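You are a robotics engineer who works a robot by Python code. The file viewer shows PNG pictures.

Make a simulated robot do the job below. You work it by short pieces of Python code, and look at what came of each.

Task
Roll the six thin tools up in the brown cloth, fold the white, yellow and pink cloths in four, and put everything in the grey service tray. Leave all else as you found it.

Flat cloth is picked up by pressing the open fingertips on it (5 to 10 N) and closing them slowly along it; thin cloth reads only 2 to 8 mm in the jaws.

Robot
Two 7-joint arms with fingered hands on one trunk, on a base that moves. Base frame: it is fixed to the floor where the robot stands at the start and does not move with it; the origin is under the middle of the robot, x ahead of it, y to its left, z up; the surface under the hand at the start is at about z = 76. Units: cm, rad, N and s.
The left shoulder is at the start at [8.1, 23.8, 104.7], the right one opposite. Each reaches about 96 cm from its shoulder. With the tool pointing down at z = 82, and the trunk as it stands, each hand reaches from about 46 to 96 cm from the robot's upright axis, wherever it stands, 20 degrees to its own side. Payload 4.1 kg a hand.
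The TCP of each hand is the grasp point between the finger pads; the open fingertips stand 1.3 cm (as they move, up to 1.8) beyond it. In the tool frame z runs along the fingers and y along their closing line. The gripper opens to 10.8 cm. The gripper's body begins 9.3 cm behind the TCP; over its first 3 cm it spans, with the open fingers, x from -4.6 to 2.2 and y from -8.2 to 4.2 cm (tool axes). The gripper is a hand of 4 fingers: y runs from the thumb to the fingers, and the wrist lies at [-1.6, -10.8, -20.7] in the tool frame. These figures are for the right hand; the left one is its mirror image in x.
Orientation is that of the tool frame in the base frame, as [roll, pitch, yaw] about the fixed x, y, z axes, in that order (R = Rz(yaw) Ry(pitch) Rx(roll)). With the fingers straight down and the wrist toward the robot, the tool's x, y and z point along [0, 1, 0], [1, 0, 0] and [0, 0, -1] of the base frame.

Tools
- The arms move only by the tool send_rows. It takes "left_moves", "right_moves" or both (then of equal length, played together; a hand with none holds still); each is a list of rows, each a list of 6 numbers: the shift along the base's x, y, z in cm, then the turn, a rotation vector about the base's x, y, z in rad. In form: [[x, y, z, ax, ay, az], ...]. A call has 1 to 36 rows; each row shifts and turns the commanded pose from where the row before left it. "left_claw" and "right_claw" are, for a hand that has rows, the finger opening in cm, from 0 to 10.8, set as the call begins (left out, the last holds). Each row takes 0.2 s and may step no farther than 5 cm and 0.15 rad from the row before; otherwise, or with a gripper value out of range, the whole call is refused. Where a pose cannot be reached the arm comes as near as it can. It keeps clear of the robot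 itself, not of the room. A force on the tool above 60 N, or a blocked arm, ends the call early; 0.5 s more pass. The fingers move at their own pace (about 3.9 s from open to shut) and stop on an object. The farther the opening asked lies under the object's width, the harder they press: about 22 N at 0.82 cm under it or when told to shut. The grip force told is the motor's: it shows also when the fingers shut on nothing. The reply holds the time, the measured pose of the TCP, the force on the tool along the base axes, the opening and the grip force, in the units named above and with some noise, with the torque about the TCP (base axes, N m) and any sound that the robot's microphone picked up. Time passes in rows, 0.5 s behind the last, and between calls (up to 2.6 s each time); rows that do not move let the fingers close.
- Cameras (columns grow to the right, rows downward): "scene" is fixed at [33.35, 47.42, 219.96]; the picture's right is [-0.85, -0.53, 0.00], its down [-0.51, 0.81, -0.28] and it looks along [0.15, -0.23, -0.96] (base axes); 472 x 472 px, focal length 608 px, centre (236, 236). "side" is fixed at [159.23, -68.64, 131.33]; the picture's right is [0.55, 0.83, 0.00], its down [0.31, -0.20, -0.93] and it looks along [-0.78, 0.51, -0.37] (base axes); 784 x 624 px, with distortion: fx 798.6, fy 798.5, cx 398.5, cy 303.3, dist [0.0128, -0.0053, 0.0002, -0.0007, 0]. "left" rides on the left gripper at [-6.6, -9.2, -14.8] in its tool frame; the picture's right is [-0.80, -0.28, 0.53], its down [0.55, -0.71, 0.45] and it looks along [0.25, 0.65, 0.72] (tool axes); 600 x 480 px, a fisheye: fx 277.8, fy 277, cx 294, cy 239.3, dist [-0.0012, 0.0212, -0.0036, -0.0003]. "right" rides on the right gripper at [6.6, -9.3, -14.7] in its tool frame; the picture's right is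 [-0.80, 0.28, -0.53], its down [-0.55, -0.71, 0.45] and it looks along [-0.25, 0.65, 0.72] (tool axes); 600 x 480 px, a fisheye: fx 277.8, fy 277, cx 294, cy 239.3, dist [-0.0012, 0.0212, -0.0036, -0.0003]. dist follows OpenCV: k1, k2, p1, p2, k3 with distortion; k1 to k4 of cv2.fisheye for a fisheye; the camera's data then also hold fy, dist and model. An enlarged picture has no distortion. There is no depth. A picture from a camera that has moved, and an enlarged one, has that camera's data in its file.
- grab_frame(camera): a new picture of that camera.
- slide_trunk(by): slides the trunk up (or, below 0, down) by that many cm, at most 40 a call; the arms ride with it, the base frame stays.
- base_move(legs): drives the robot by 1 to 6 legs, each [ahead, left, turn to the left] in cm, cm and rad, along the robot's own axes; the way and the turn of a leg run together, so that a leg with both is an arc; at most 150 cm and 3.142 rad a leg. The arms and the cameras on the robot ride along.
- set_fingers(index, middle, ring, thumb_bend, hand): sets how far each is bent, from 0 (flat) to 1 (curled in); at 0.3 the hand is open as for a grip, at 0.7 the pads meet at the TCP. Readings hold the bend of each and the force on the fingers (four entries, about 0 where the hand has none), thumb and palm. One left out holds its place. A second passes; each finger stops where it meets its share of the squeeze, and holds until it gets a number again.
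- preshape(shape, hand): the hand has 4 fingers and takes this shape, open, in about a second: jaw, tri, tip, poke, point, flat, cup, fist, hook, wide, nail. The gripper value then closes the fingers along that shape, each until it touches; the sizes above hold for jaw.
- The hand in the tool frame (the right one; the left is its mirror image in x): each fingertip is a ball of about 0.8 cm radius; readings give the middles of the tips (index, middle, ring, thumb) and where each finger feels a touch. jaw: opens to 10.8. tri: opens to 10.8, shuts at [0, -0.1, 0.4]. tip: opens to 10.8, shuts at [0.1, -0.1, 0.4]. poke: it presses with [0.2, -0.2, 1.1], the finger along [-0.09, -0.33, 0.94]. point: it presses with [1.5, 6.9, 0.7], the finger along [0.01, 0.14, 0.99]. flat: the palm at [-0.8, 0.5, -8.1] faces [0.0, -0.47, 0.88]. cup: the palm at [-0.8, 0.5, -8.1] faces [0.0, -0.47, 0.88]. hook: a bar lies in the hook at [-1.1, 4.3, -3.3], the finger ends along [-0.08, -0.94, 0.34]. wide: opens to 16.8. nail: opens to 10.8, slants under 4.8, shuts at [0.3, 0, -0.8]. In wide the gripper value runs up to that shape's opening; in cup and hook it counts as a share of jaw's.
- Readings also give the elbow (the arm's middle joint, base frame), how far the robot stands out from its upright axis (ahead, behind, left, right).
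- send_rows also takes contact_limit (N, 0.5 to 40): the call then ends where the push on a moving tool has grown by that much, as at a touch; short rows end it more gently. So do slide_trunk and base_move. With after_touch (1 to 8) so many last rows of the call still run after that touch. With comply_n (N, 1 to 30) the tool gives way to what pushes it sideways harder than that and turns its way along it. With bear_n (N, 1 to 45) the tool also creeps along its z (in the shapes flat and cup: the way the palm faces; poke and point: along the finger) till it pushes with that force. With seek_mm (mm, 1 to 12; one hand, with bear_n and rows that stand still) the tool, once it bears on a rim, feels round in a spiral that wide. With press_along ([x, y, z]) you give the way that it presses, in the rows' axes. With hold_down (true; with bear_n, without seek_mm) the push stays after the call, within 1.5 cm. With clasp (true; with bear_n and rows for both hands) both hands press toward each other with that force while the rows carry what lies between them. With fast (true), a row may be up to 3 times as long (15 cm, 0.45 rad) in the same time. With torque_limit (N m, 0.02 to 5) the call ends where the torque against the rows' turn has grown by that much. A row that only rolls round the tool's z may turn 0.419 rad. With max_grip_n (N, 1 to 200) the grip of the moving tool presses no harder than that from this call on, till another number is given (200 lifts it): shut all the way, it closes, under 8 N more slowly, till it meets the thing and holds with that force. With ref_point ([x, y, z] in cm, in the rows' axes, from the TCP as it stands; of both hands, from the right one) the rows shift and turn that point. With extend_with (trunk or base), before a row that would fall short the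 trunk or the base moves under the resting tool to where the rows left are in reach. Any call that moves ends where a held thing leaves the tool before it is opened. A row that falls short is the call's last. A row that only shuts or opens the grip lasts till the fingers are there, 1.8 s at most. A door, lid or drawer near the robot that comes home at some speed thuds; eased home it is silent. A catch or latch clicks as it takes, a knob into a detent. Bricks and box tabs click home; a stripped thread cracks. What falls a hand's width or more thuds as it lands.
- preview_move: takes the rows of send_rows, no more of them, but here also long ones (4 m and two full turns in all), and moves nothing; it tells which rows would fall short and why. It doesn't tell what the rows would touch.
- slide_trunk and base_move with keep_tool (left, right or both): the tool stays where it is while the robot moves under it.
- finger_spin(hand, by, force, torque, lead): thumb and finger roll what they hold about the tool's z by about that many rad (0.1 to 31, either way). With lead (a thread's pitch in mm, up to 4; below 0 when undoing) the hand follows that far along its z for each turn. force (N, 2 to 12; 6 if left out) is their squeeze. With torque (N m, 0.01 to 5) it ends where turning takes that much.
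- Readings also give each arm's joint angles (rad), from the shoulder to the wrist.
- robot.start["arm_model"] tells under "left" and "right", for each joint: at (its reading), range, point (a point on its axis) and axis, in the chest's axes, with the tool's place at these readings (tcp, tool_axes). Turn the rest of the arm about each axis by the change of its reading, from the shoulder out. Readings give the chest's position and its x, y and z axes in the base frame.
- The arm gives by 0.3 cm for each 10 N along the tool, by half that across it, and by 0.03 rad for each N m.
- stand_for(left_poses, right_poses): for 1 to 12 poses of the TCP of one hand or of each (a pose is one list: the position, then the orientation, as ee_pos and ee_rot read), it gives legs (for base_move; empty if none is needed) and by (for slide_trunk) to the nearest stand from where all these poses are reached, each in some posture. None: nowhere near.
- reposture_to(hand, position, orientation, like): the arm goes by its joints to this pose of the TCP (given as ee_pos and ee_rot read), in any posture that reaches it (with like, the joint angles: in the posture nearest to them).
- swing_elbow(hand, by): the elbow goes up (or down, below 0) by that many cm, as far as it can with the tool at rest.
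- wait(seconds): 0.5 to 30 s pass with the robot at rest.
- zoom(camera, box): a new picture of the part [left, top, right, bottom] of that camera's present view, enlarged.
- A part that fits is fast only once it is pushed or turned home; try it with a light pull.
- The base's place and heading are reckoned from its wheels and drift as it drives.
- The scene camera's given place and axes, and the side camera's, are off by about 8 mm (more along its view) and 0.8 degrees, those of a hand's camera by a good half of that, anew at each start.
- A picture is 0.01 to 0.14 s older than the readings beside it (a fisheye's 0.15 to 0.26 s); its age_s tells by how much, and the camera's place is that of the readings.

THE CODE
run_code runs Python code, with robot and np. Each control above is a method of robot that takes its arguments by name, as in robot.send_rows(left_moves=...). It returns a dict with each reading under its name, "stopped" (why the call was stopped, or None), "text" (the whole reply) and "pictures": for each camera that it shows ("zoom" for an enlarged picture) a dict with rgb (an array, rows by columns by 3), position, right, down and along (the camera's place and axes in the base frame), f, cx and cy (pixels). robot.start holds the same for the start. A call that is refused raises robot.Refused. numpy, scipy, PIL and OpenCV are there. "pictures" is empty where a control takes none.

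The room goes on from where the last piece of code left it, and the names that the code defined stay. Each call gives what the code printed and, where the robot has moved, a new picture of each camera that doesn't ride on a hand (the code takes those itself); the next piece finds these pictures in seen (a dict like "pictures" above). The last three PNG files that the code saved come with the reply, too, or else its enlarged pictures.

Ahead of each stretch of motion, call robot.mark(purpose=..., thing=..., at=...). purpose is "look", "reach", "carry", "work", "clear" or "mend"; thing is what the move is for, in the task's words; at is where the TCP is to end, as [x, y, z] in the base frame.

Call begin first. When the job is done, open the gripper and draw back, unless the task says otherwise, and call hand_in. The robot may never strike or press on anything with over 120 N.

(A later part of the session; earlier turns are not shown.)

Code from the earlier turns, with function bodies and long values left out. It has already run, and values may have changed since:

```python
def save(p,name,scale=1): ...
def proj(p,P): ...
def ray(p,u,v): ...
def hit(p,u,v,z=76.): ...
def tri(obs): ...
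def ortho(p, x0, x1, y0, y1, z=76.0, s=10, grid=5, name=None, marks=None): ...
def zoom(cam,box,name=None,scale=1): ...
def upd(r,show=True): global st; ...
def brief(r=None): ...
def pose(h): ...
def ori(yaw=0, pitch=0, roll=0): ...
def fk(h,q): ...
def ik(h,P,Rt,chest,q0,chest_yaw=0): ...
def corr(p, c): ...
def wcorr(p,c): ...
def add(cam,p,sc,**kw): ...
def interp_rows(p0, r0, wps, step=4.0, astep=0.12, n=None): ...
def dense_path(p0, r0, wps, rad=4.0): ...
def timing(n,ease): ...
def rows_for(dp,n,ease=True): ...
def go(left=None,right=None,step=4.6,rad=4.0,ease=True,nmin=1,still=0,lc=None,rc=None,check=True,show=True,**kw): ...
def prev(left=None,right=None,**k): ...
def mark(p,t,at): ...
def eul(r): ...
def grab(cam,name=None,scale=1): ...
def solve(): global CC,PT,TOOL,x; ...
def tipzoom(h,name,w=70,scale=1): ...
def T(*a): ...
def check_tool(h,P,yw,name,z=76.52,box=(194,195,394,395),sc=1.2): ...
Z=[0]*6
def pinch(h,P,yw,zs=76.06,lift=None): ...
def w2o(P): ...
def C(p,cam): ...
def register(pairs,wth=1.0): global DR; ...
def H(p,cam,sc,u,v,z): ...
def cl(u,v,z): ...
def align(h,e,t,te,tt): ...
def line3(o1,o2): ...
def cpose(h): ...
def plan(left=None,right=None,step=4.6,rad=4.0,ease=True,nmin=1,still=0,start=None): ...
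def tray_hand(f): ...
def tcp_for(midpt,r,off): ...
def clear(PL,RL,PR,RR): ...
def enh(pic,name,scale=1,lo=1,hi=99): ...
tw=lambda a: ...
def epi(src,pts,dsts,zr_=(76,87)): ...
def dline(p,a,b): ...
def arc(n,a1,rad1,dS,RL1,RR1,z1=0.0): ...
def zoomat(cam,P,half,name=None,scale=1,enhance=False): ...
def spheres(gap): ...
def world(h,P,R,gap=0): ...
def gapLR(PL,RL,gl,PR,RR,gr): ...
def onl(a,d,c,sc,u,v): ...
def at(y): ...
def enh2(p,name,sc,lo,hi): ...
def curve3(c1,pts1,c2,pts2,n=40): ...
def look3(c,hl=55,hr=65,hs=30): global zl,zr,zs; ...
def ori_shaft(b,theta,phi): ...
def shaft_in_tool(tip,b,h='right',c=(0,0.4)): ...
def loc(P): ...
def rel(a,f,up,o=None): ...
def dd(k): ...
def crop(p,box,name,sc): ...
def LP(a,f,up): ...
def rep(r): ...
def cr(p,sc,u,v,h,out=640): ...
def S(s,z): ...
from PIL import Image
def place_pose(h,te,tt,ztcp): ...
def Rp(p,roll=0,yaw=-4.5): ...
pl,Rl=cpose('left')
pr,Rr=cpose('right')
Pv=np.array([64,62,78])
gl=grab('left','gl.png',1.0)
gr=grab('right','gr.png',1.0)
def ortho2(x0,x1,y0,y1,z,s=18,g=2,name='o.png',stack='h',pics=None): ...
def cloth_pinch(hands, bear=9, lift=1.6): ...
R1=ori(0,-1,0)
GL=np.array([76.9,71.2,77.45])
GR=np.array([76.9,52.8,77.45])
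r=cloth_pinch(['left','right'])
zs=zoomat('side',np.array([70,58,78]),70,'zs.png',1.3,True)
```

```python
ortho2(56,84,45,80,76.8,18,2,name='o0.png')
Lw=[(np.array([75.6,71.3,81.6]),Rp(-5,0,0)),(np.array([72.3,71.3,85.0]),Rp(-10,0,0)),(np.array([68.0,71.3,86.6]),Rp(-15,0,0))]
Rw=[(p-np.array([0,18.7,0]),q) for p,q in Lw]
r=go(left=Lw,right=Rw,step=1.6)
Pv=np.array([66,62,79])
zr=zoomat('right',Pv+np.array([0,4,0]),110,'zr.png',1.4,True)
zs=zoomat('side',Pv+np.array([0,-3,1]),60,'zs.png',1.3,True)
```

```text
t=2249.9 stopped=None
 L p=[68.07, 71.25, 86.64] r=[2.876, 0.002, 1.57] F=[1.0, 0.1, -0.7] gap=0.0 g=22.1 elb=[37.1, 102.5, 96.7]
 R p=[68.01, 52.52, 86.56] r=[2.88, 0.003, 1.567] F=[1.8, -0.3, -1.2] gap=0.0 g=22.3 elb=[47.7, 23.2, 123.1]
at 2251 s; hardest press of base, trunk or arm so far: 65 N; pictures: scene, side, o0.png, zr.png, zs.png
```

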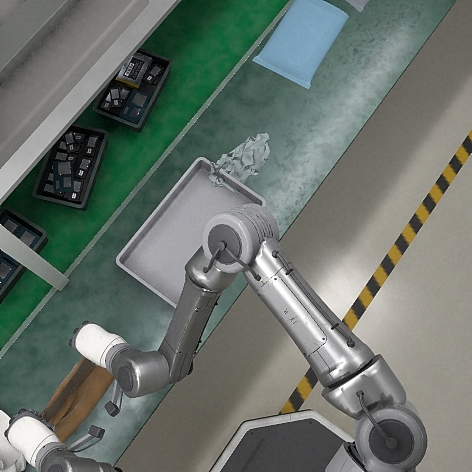

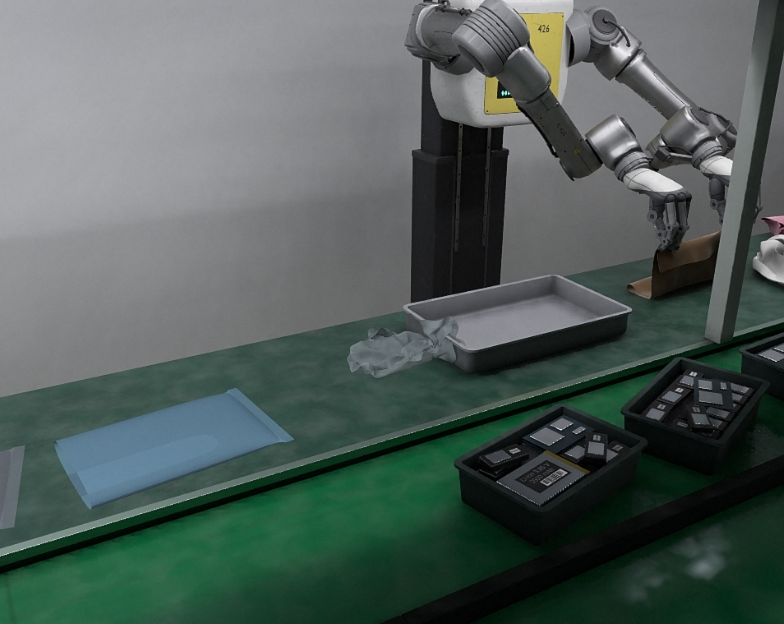

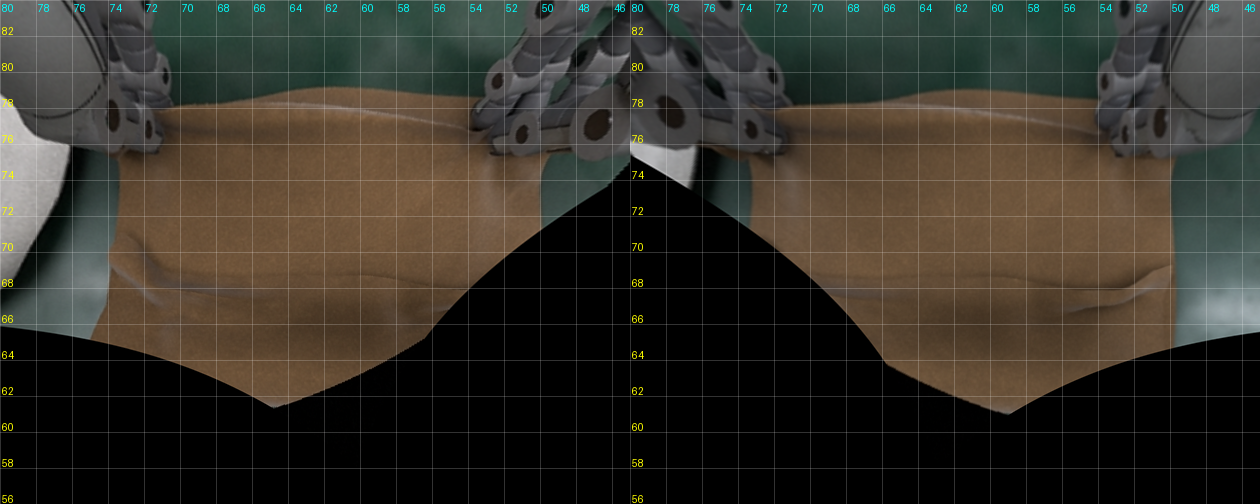

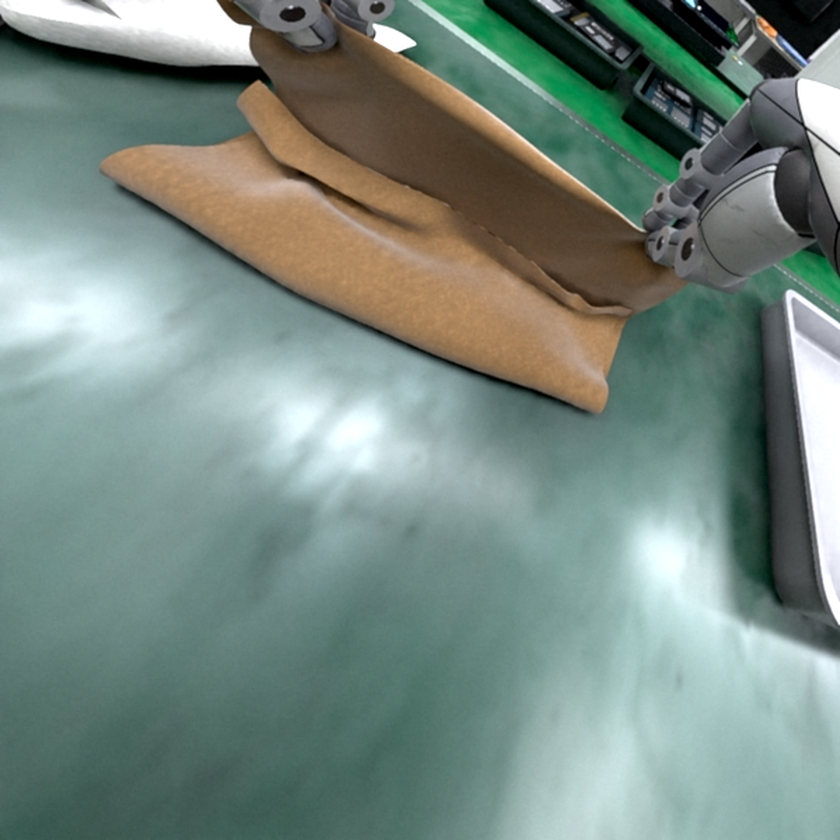

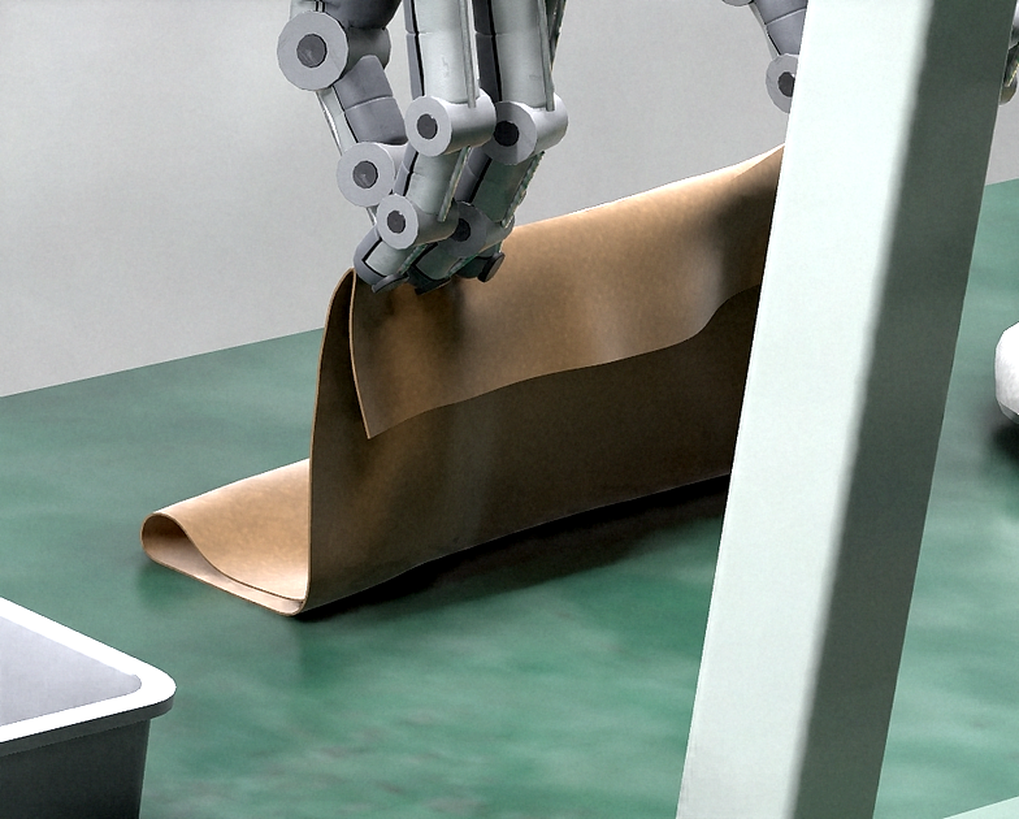

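```python
Lw=[(np.array([67.3,71.3,89.1]),Rp(-15,0,0))]
Rw=[(p-np.array([0,18.7,0]),q) for p,q in Lw]
r=go(left=Lw,right=Rw,step=0.8)
Pv=np.array([65,62,79])
zr=zoomat('right',Pv+np.array([0,2,0]),105,'zr.png',1.4,True)
zl=zoomat('left',Pv+np.array([0,-3,0]),100,'zl.png',1.4,True)
zs=zoomat('side',Pv+np.array([0,-3,1]),55,'zs.png',1.3,True)
```

```text
t=2255.0 stopped=None
 L p=[67.35, 71.29, 89.0] r=[2.878, 0.002, 1.57] F=[1.6, 0.3, -1.1] gap=0.0 g=21.8 elb=[37.9, 102.9, 97.5]
 R p=[67.38, 52.68, 89.07] r=[2.875, -0.002, 1.568] F=[1.4, -0.5, -2.0] gap=0.0 g=22.3 elb=[47.4, 22.9, 125.1]
at 2256 s; hardest press of base, trunk or arm so far: 65 N; pictures: scene, side, zr.png, zl.png, zs.png
```

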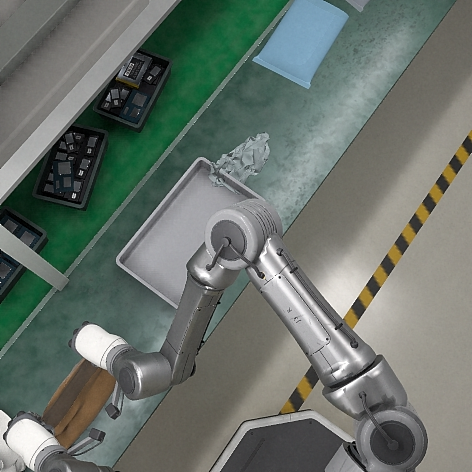

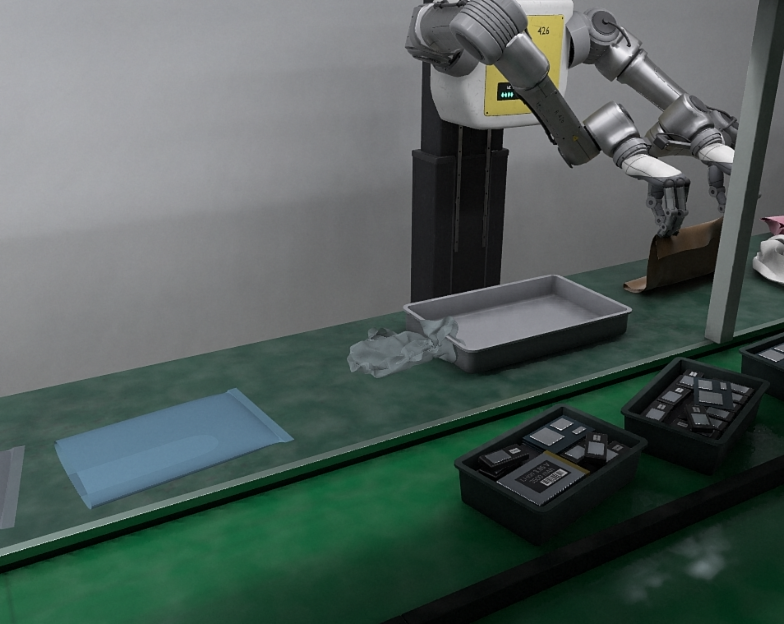

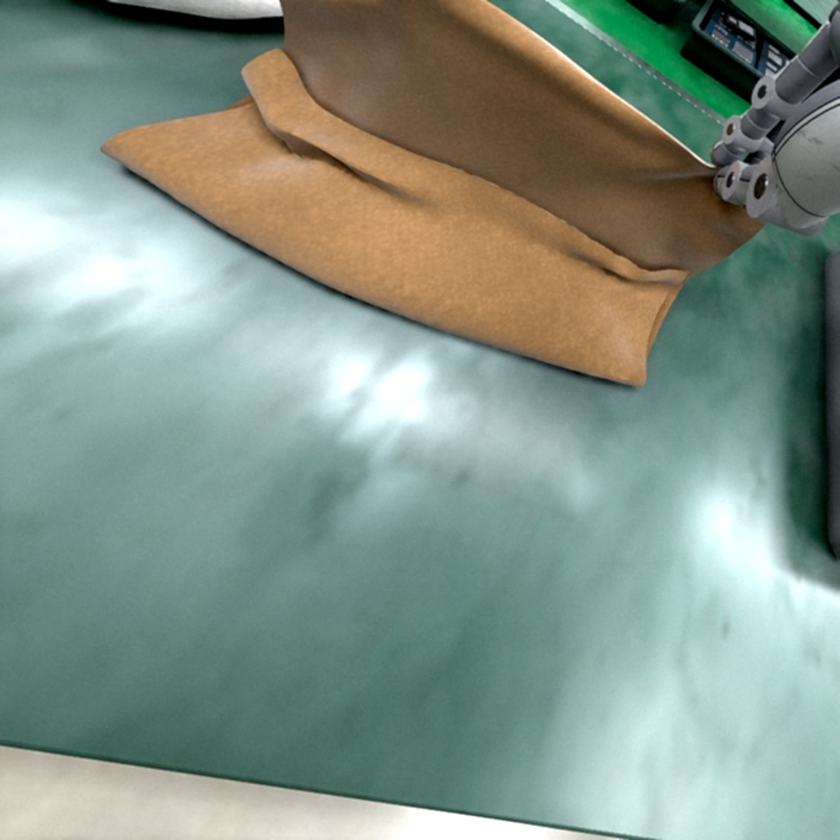

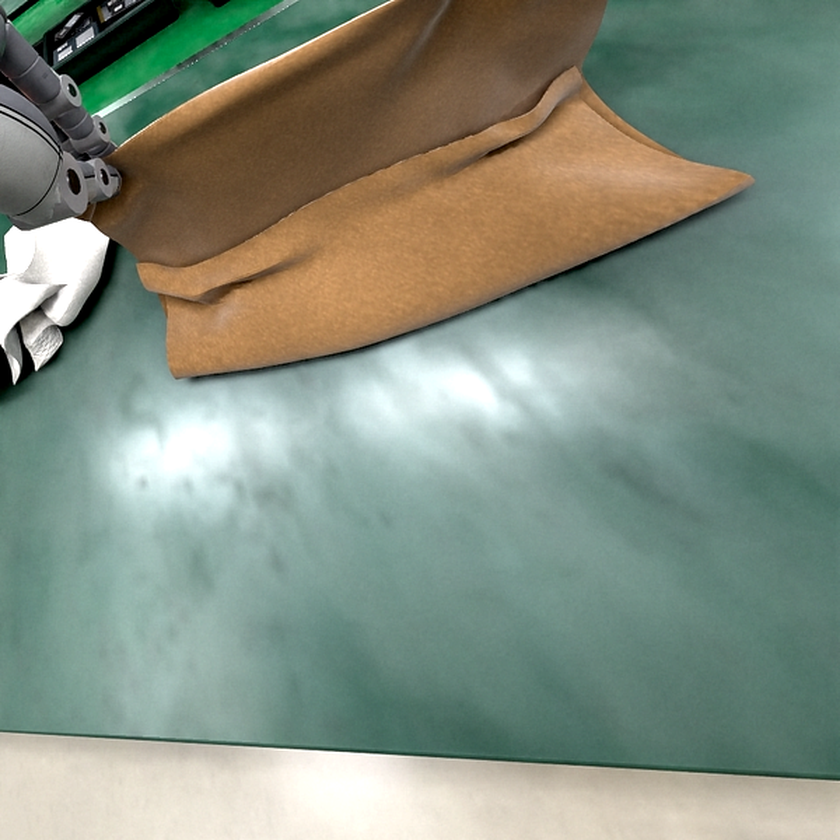

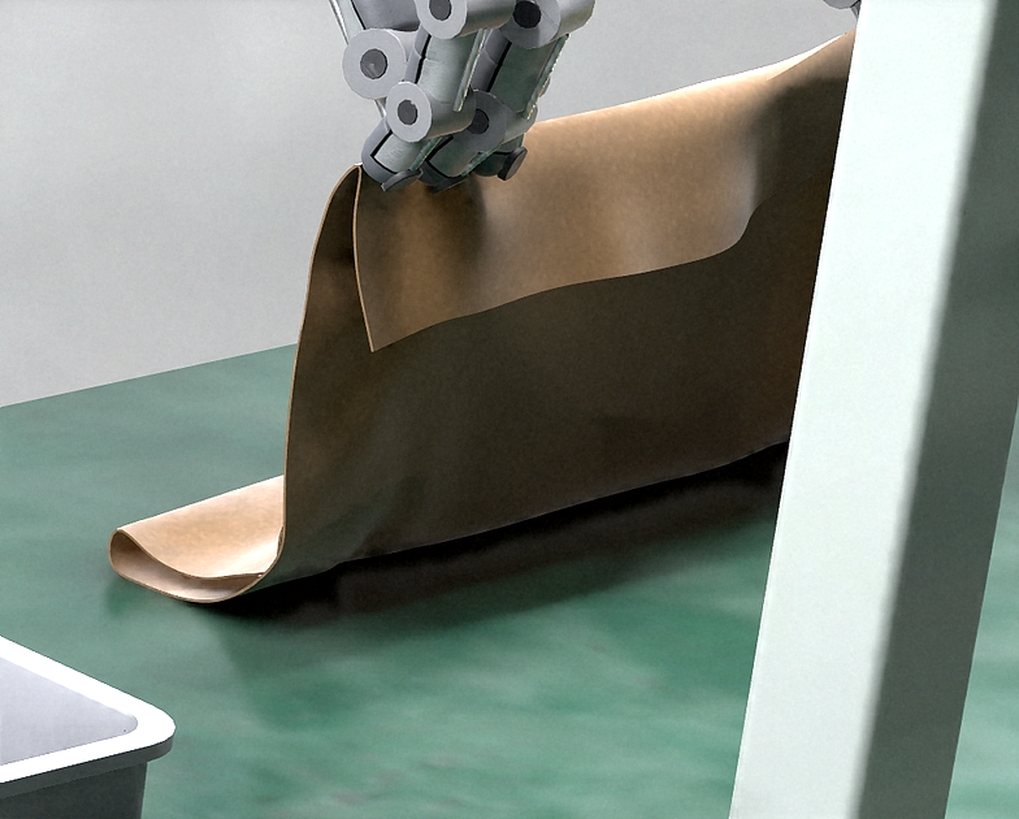

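```python
Lw=[(np.array([63.0,71.3,86.3]),Rp(-20,0,0)),(np.array([59.3,71.3,83.0]),Rp(-26,0,0)),(np.array([57.2,71.3,79.4]),Rp(-30,0,0))]
Rw=[(p-np.array([0,18.7,0]),q) for p,q in Lw]
r=go(left=Lw,right=Rw,step=1.5)
Pv=np.array([61,62,78])
zr=zoomat('right',Pv+np.array([0,4,0]),105,'zr.png',1.4,True)
zc=zoomat('scene',Pv,65,'zc.png',1.4,True)
zs=zoomat('side',Pv+np.array([0,-5,0]),50,'zs.png',1.3,True)
```

```text
t=2258.3 stopped=None
 L p=[57.17, 71.28, 79.45] r=[2.621, 0.003, 1.571] F=[1.7, 0.4, 0.9] gap=0.0 g=22.6 elb=[26.9, 104.7, 90.5]
 R p=[57.14, 52.58, 79.42] r=[2.62, 0.003, 1.576] F=[1.3, 1.1, -0.2] gap=0.0 g=21.5 elb=[45.8, 23.2, 109.2]
at 2258 s; hardest press of base, trunk or arm so far: 65 N; pictures: scene, side, zr.png, zc.png, zs.png
```

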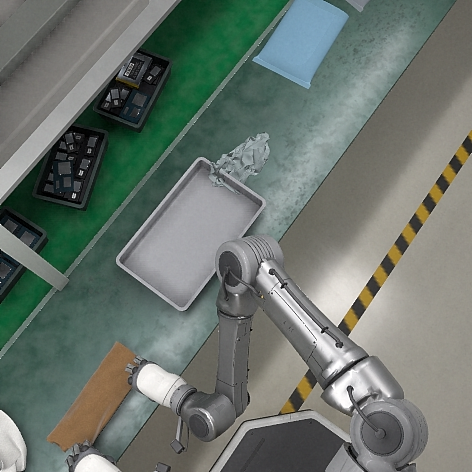

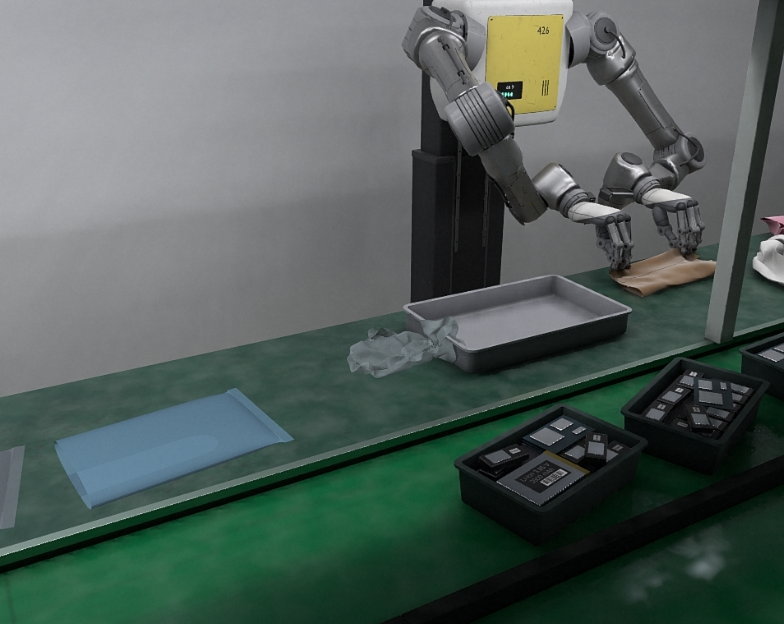

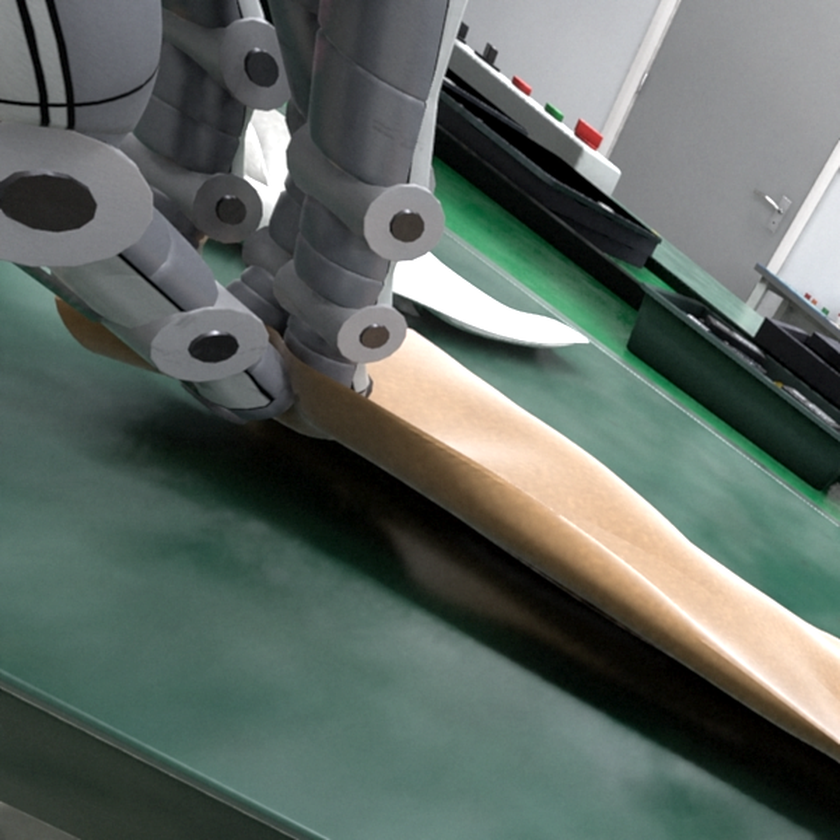

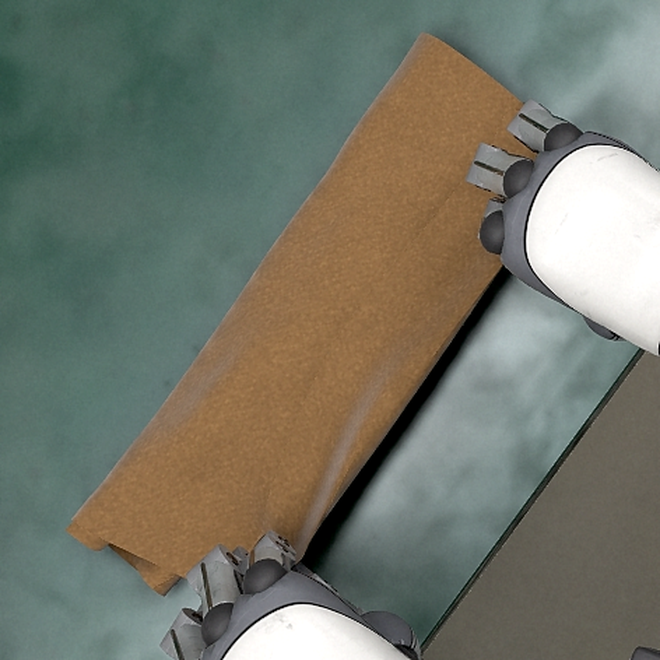

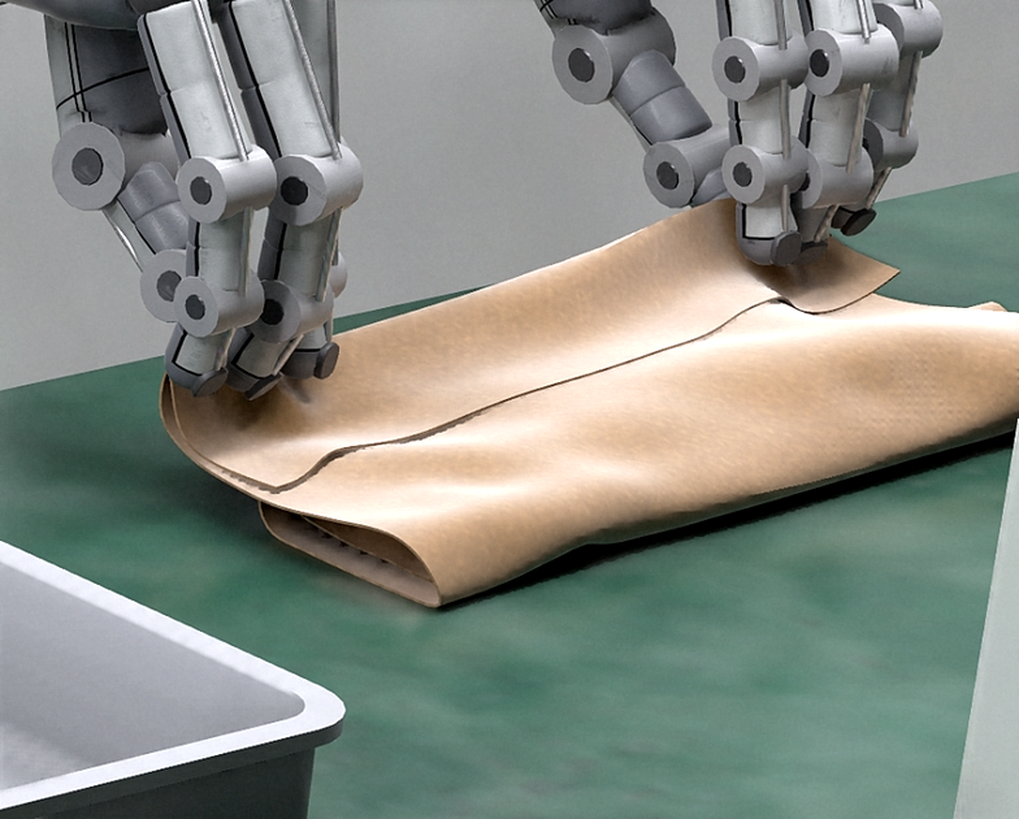

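```python
mark('clear','brown cloth',[55,52,85])
r=robot.send_rows(left_moves=[[-0.15,0,0.1,0,0,0]]*4,right_moves=[[-0.15,0,0.1,0,0,0]]*4,left_claw=2.6,right_claw=2.6); upd(r,False)
pl,Rl=cpose('left'); pr,Rr=cpose('right')
r=go(left=[(pl+np.array([-2.5,0.2,0.6]),Rp(-25,0,0)),(pl+np.array([-2.0,0.5,5.0]),Rp(-8,0,0))],right=[(pr+np.array([-2.5,0,0.6]),Rp(-25,0,0)),(pr+np.array([-2.0,0,5.0]),Rp(-8,0,0))],step=1.5)
Pv=np.array([60,62,78])
zc=zoomat('scene',Pv,65,'zc.png',1.4,True)
zs=zoomat('side',Pv+np.array([0,-5,0]),50,'zs.png',1.3,True)
ortho2(48,72,45,80,77.0,20,2,name='o0.png')
```

```text
t=2261.7 stopped=None
 L p=[54.58, 71.81, 84.83] r=[3.002, -0.005, 1.568] F=[0.9, 1.0, -0.2] gap=2.73 g=0.0 elb=[31.5, 104.0, 92.8]
 R p=[54.5, 52.54, 84.82] r=[3.004, -0.003, 1.57] F=[0.9, -1.8, -0.2] gap=2.49 g=0.1 elb=[46.2, 20.1, 117.1]
at 2262 s; hardest press of base, trunk or arm so far: 65 N; pictures: scene, side, o1.png, o2.png, o0.png
```

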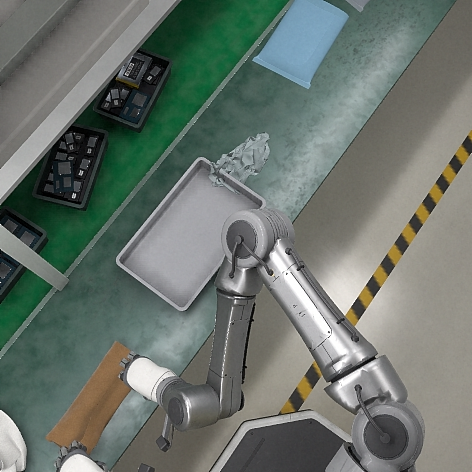

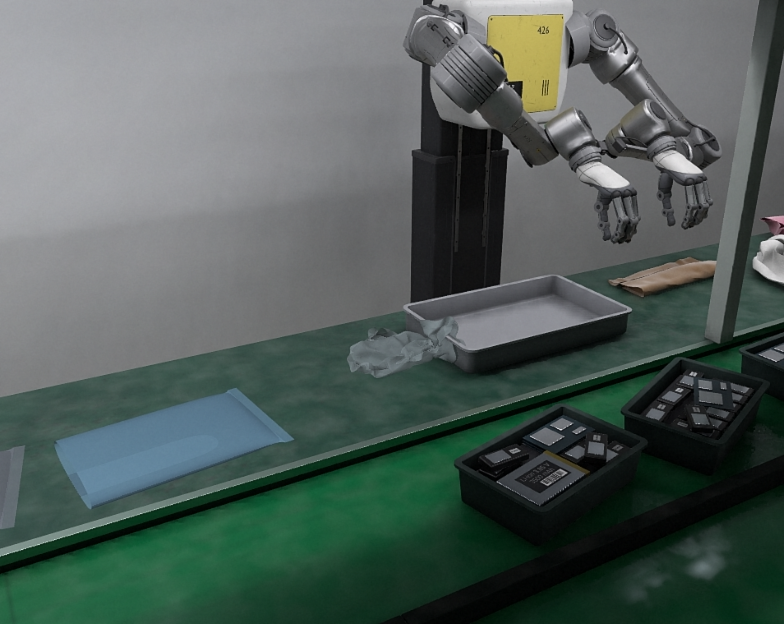

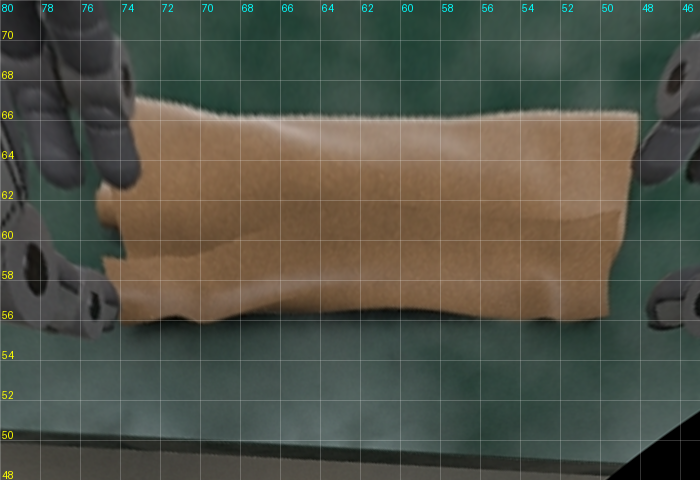

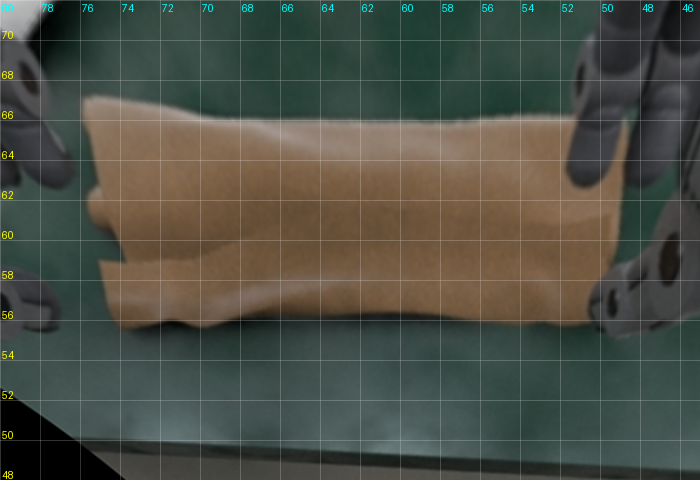

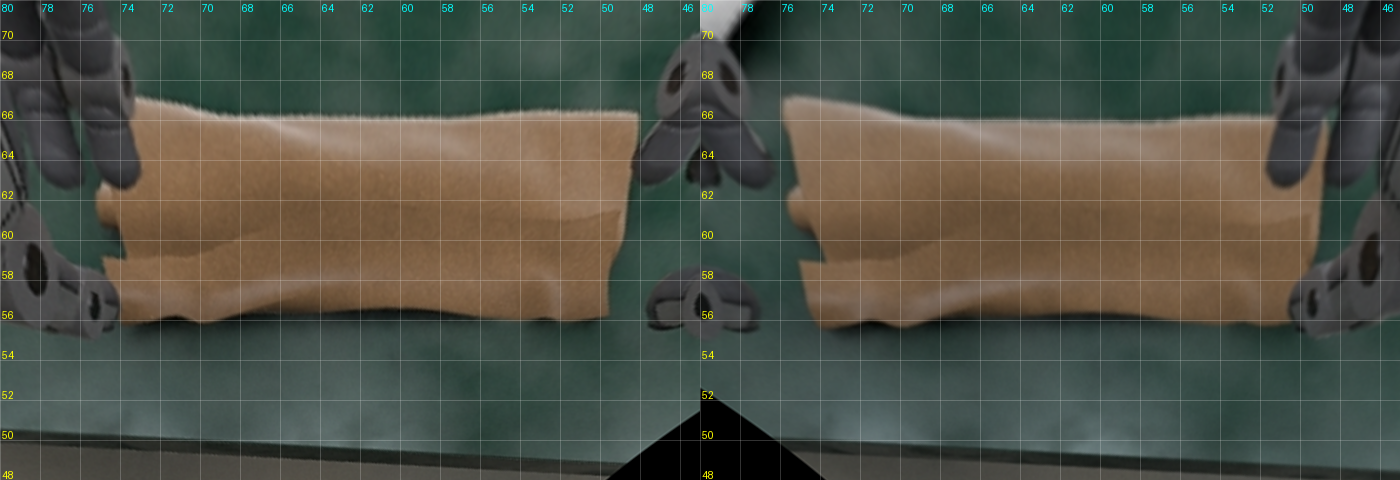

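```python
zs=zoomat('side',np.array([60,57,77]),42,'zs.png',1.3,True)
zr=zoomat('right',np.array([59,64,77]),100,'zr.png',1.4,True)
zl=zoomat('left',np.array([59,58,77]),90,'zl.png',1.4,True)
```

```text
at 2262 s; hardest press of base, trunk or arm so far: 65 N; pictures: zs.png, zr.png, zl.png
```

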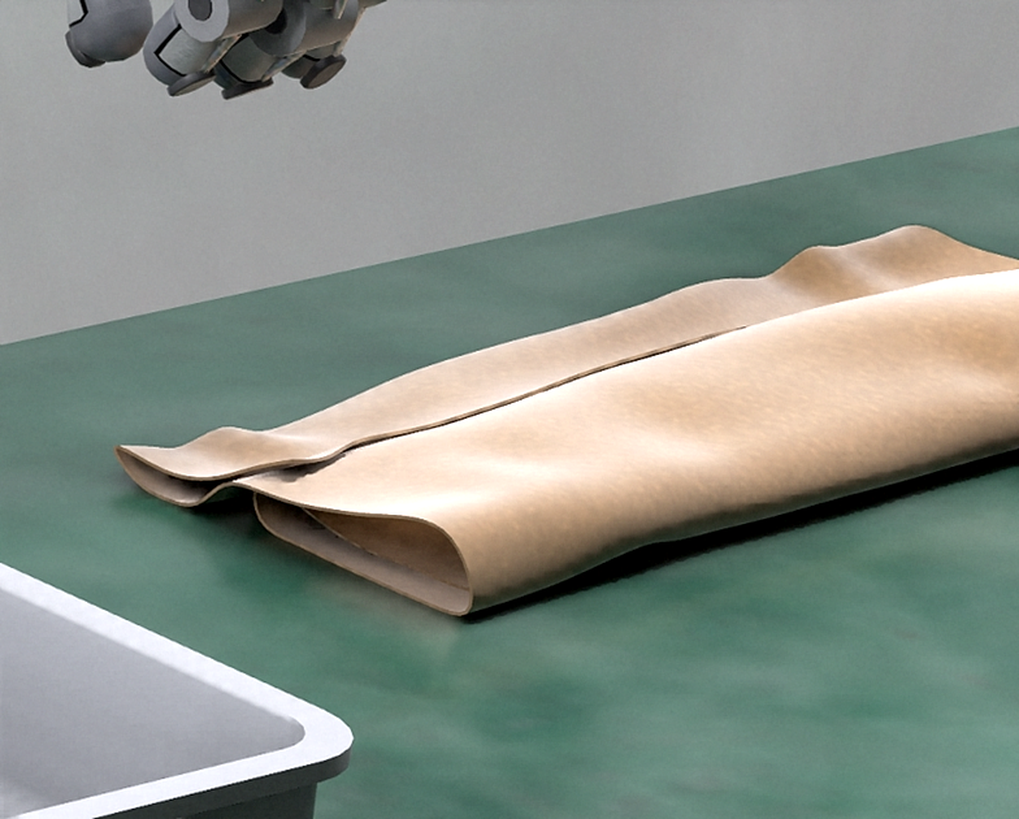

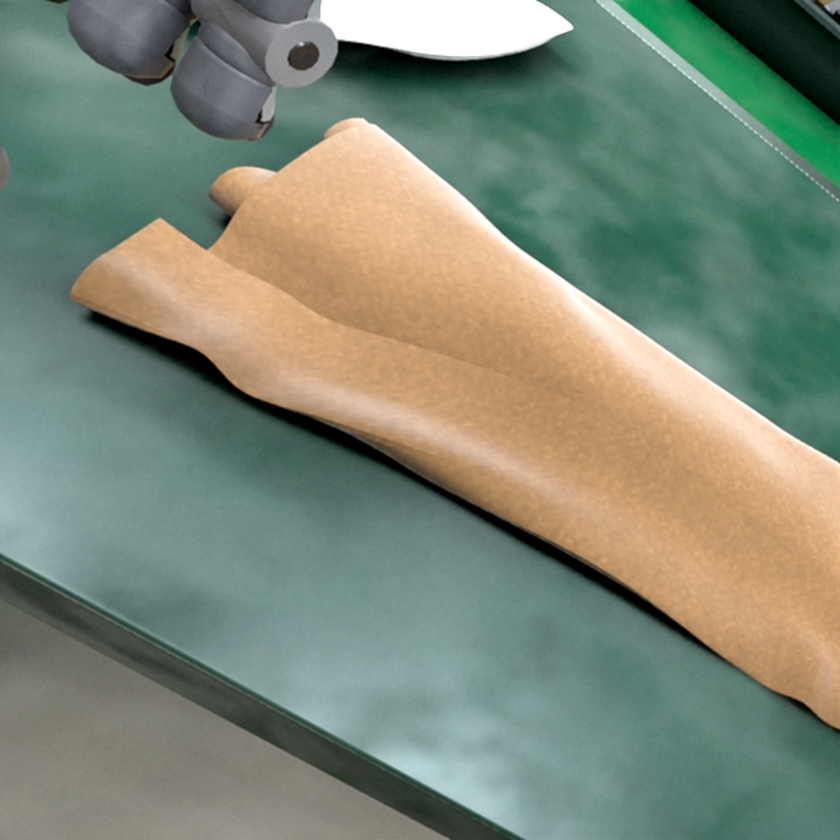

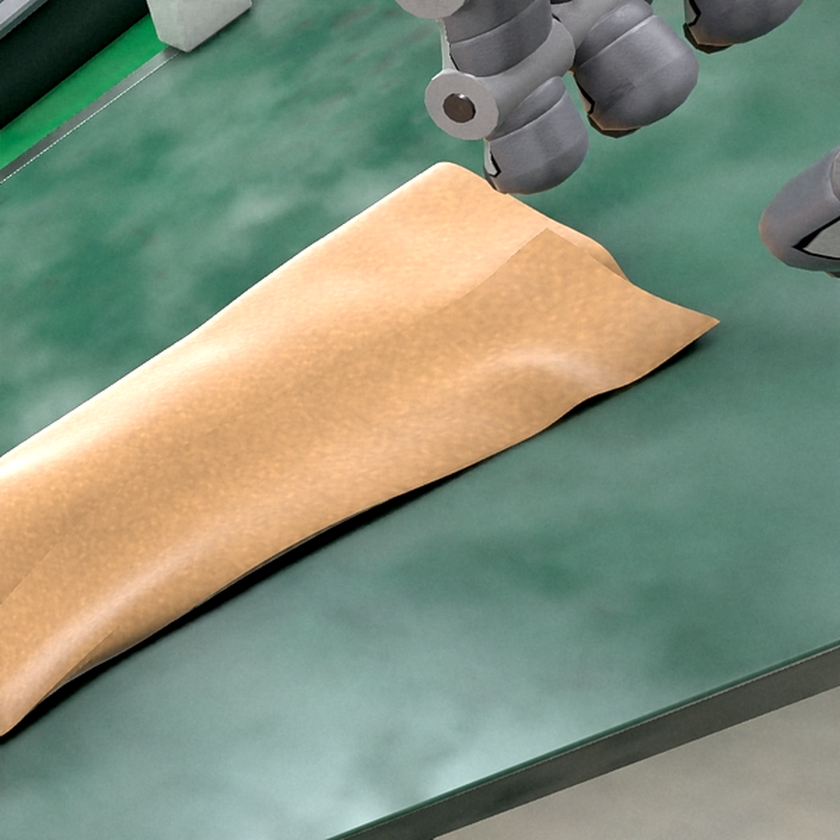

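```python
RLb=ori(-5,4,-7); RRb=ori(5,4,7)
yl,yr=68.3,55.0
print(gapLR(np.array([59,yl,78]),RLb,0,np.array([60,yr,78]),RRb,0))
mark('work','brown cloth',[53.3,yr,77.7])
Lw=[(np.array([59.2,yl,80.5]),RLb),(np.array([59.2,yl,78.15]),RLb)]
Rw=[(np.array([60.2,yr,80.5]),RRb),(np.array([60.2,yr,78.3]),RRb)]
r=go(left=Lw,right=Rw,step=1.6,lc=0.3,rc=0.3)
Lw=[(np.array([57.6,yl,77.7]),RLb),(np.array([54.6,yl,77.62]),RLb)]
Rw=[(np.array([58.2,yr,77.65]),RRb),(np.array([54.8,yr,77.55]),RRb)]
r=go(left=Lw,right=Rw,step=0.9)
zs=zoomat('side',np.array([59,57,77]),42,'zs.png',1.3,True)
zr=zoomat('right',np.array([58,64,77]),100,'zr.png',1.4,True)
zl=zoomat('left',np.array([58,59,77]),100,'zl.png',1.4,True)
```

```text
(1.3, 15, 15)
t=2263.9 stopped=None
 L p=[59.17, 68.25, 78.2] r=[-3.073, 0.124, 1.492] F=[-0.1, -0.4, 0.9] gap=0.27 g=0.0 elb=[33.3, 102.1, 92.8]
 R p=[60.26, 55.01, 78.26] r=[-3.073, -0.122, 1.65] F=[0.5, -1.9, 0.6] gap=0.17 g=0.1 elb=[46.1, 20.3, 115.4]
t=2266.1 stopped=None
 L p=[54.61, 68.29, 77.61] r=[-3.071, 0.122, 1.492] F=[1.1, -0.2, 1.3] gap=0.27 g=0.0 elb=[30.8, 103.0, 91.6]
 R p=[54.76, 54.95, 77.55] r=[-3.073, -0.122, 1.648] F=[2.7, -2.2, -1.0] gap=0.17 g=0.1 elb=[45.3, 19.4, 113.5]
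at 2266 s; hardest press of base, trunk or arm so far: 65 N; pictures: scene, side, zs.png, zr.png, zl.png
```

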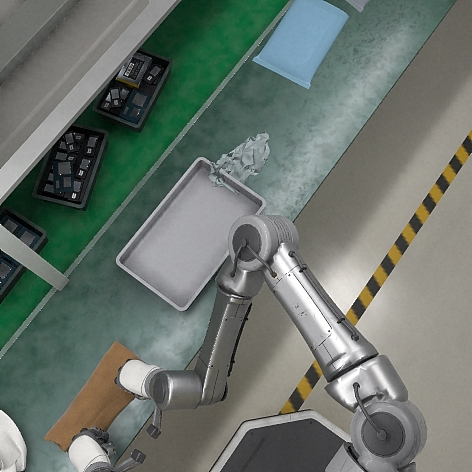

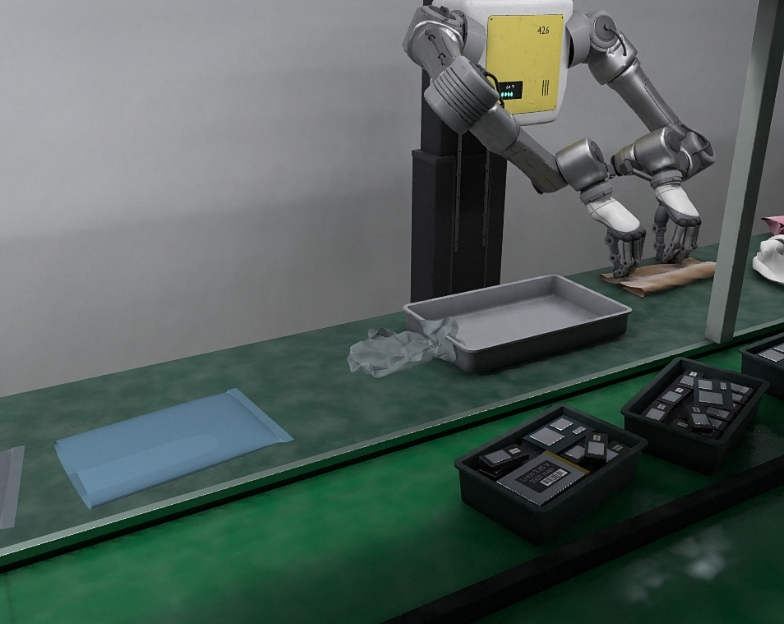

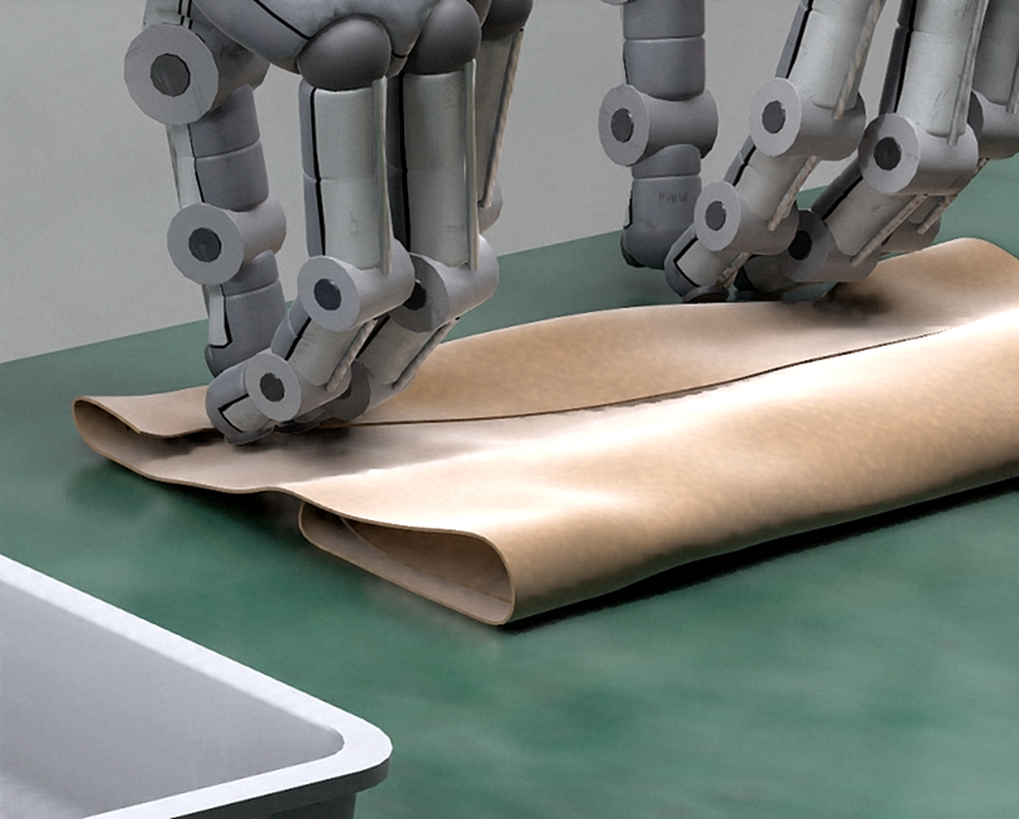

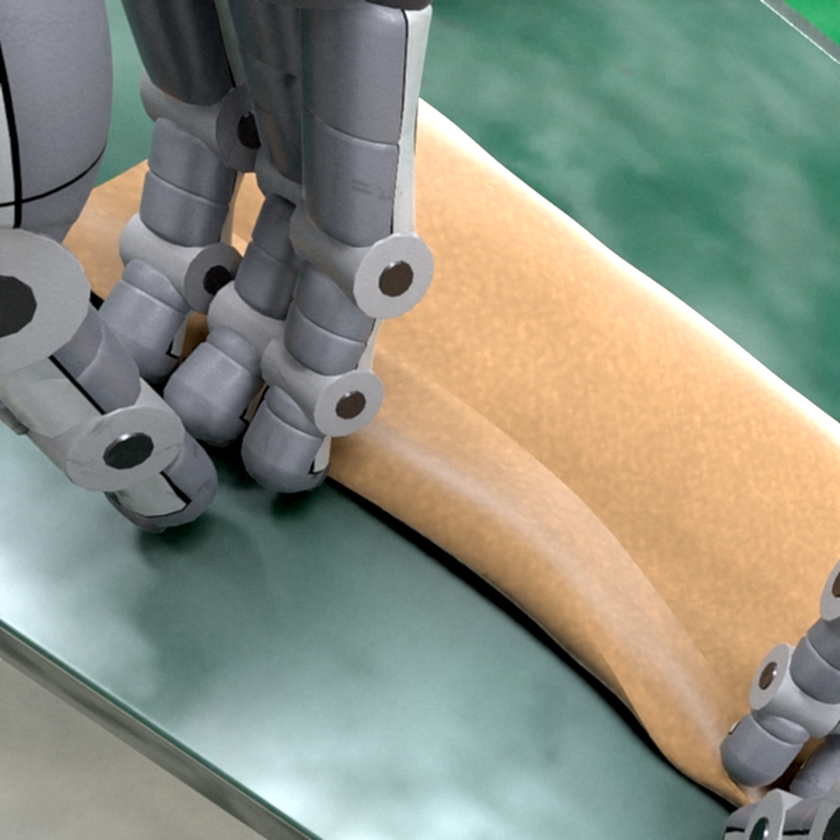

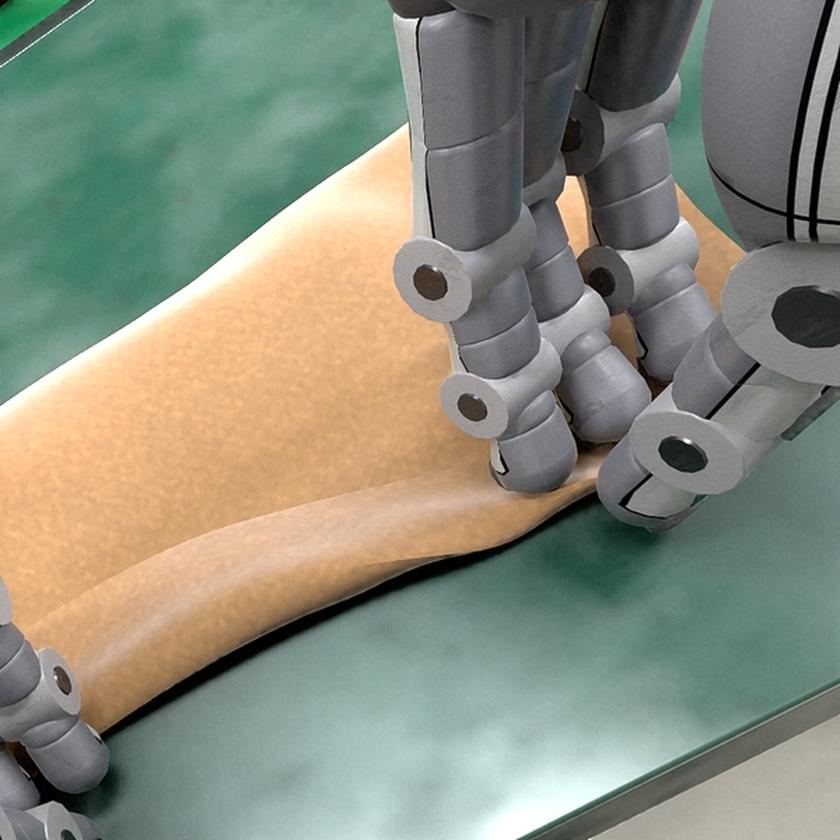

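```python
pl,Rl=cpose('left'); pr,Rr=cpose('right')
GB=np.array([63.15,63.2,77.45])
mark('reach','rolled brown cloth',GB)
r=go(left=[(pl+np.array([-1,0.3,2.5]),None),(np.array([54,78,86.]),Rp(0,0,0)),(np.array([56,86,90.]),Rp(0,0,0))],right=[(pr+np.array([-1.6,0,0.3]),None),(pr+np.array([-1,0.5,4.0]),Rp(2,3,2)),(GB+np.array([-0.5,-0.5,5]),Rp(0,0,0))],step=1.9,rc=6.6,lc=3.9)
zs=zoomat('side',np.array([59,57,77]),48,'zs.png',1.3,True)
zr=zoomat('right',np.array([60,65,77]),110,'zr.png',1.4,True)
zl=zoomat('left',np.array([59,62,77]),90,'zl.png',1.4,True)
```

```text
t=2269.2 stopped=None
 L p=[56.05, 86.07, 89.96] r=[-3.14, 0.004, 1.571] F=[0.4, -0.8, -0.9] gap=3.71 g=0.1 elb=[26.8, 115.5, 103.0]
 R p=[62.7, 62.8, 82.48] r=[3.14, 0.0, 1.576] F=[-1.0, -2.8, -0.5] gap=6.33 g=0.0 elb=[49.3, 29.8, 117.1]
at 2269 s; hardest press of base, trunk or arm so far: 65 N; pictures: scene, side, zs.png, zr.png, zl.png
```

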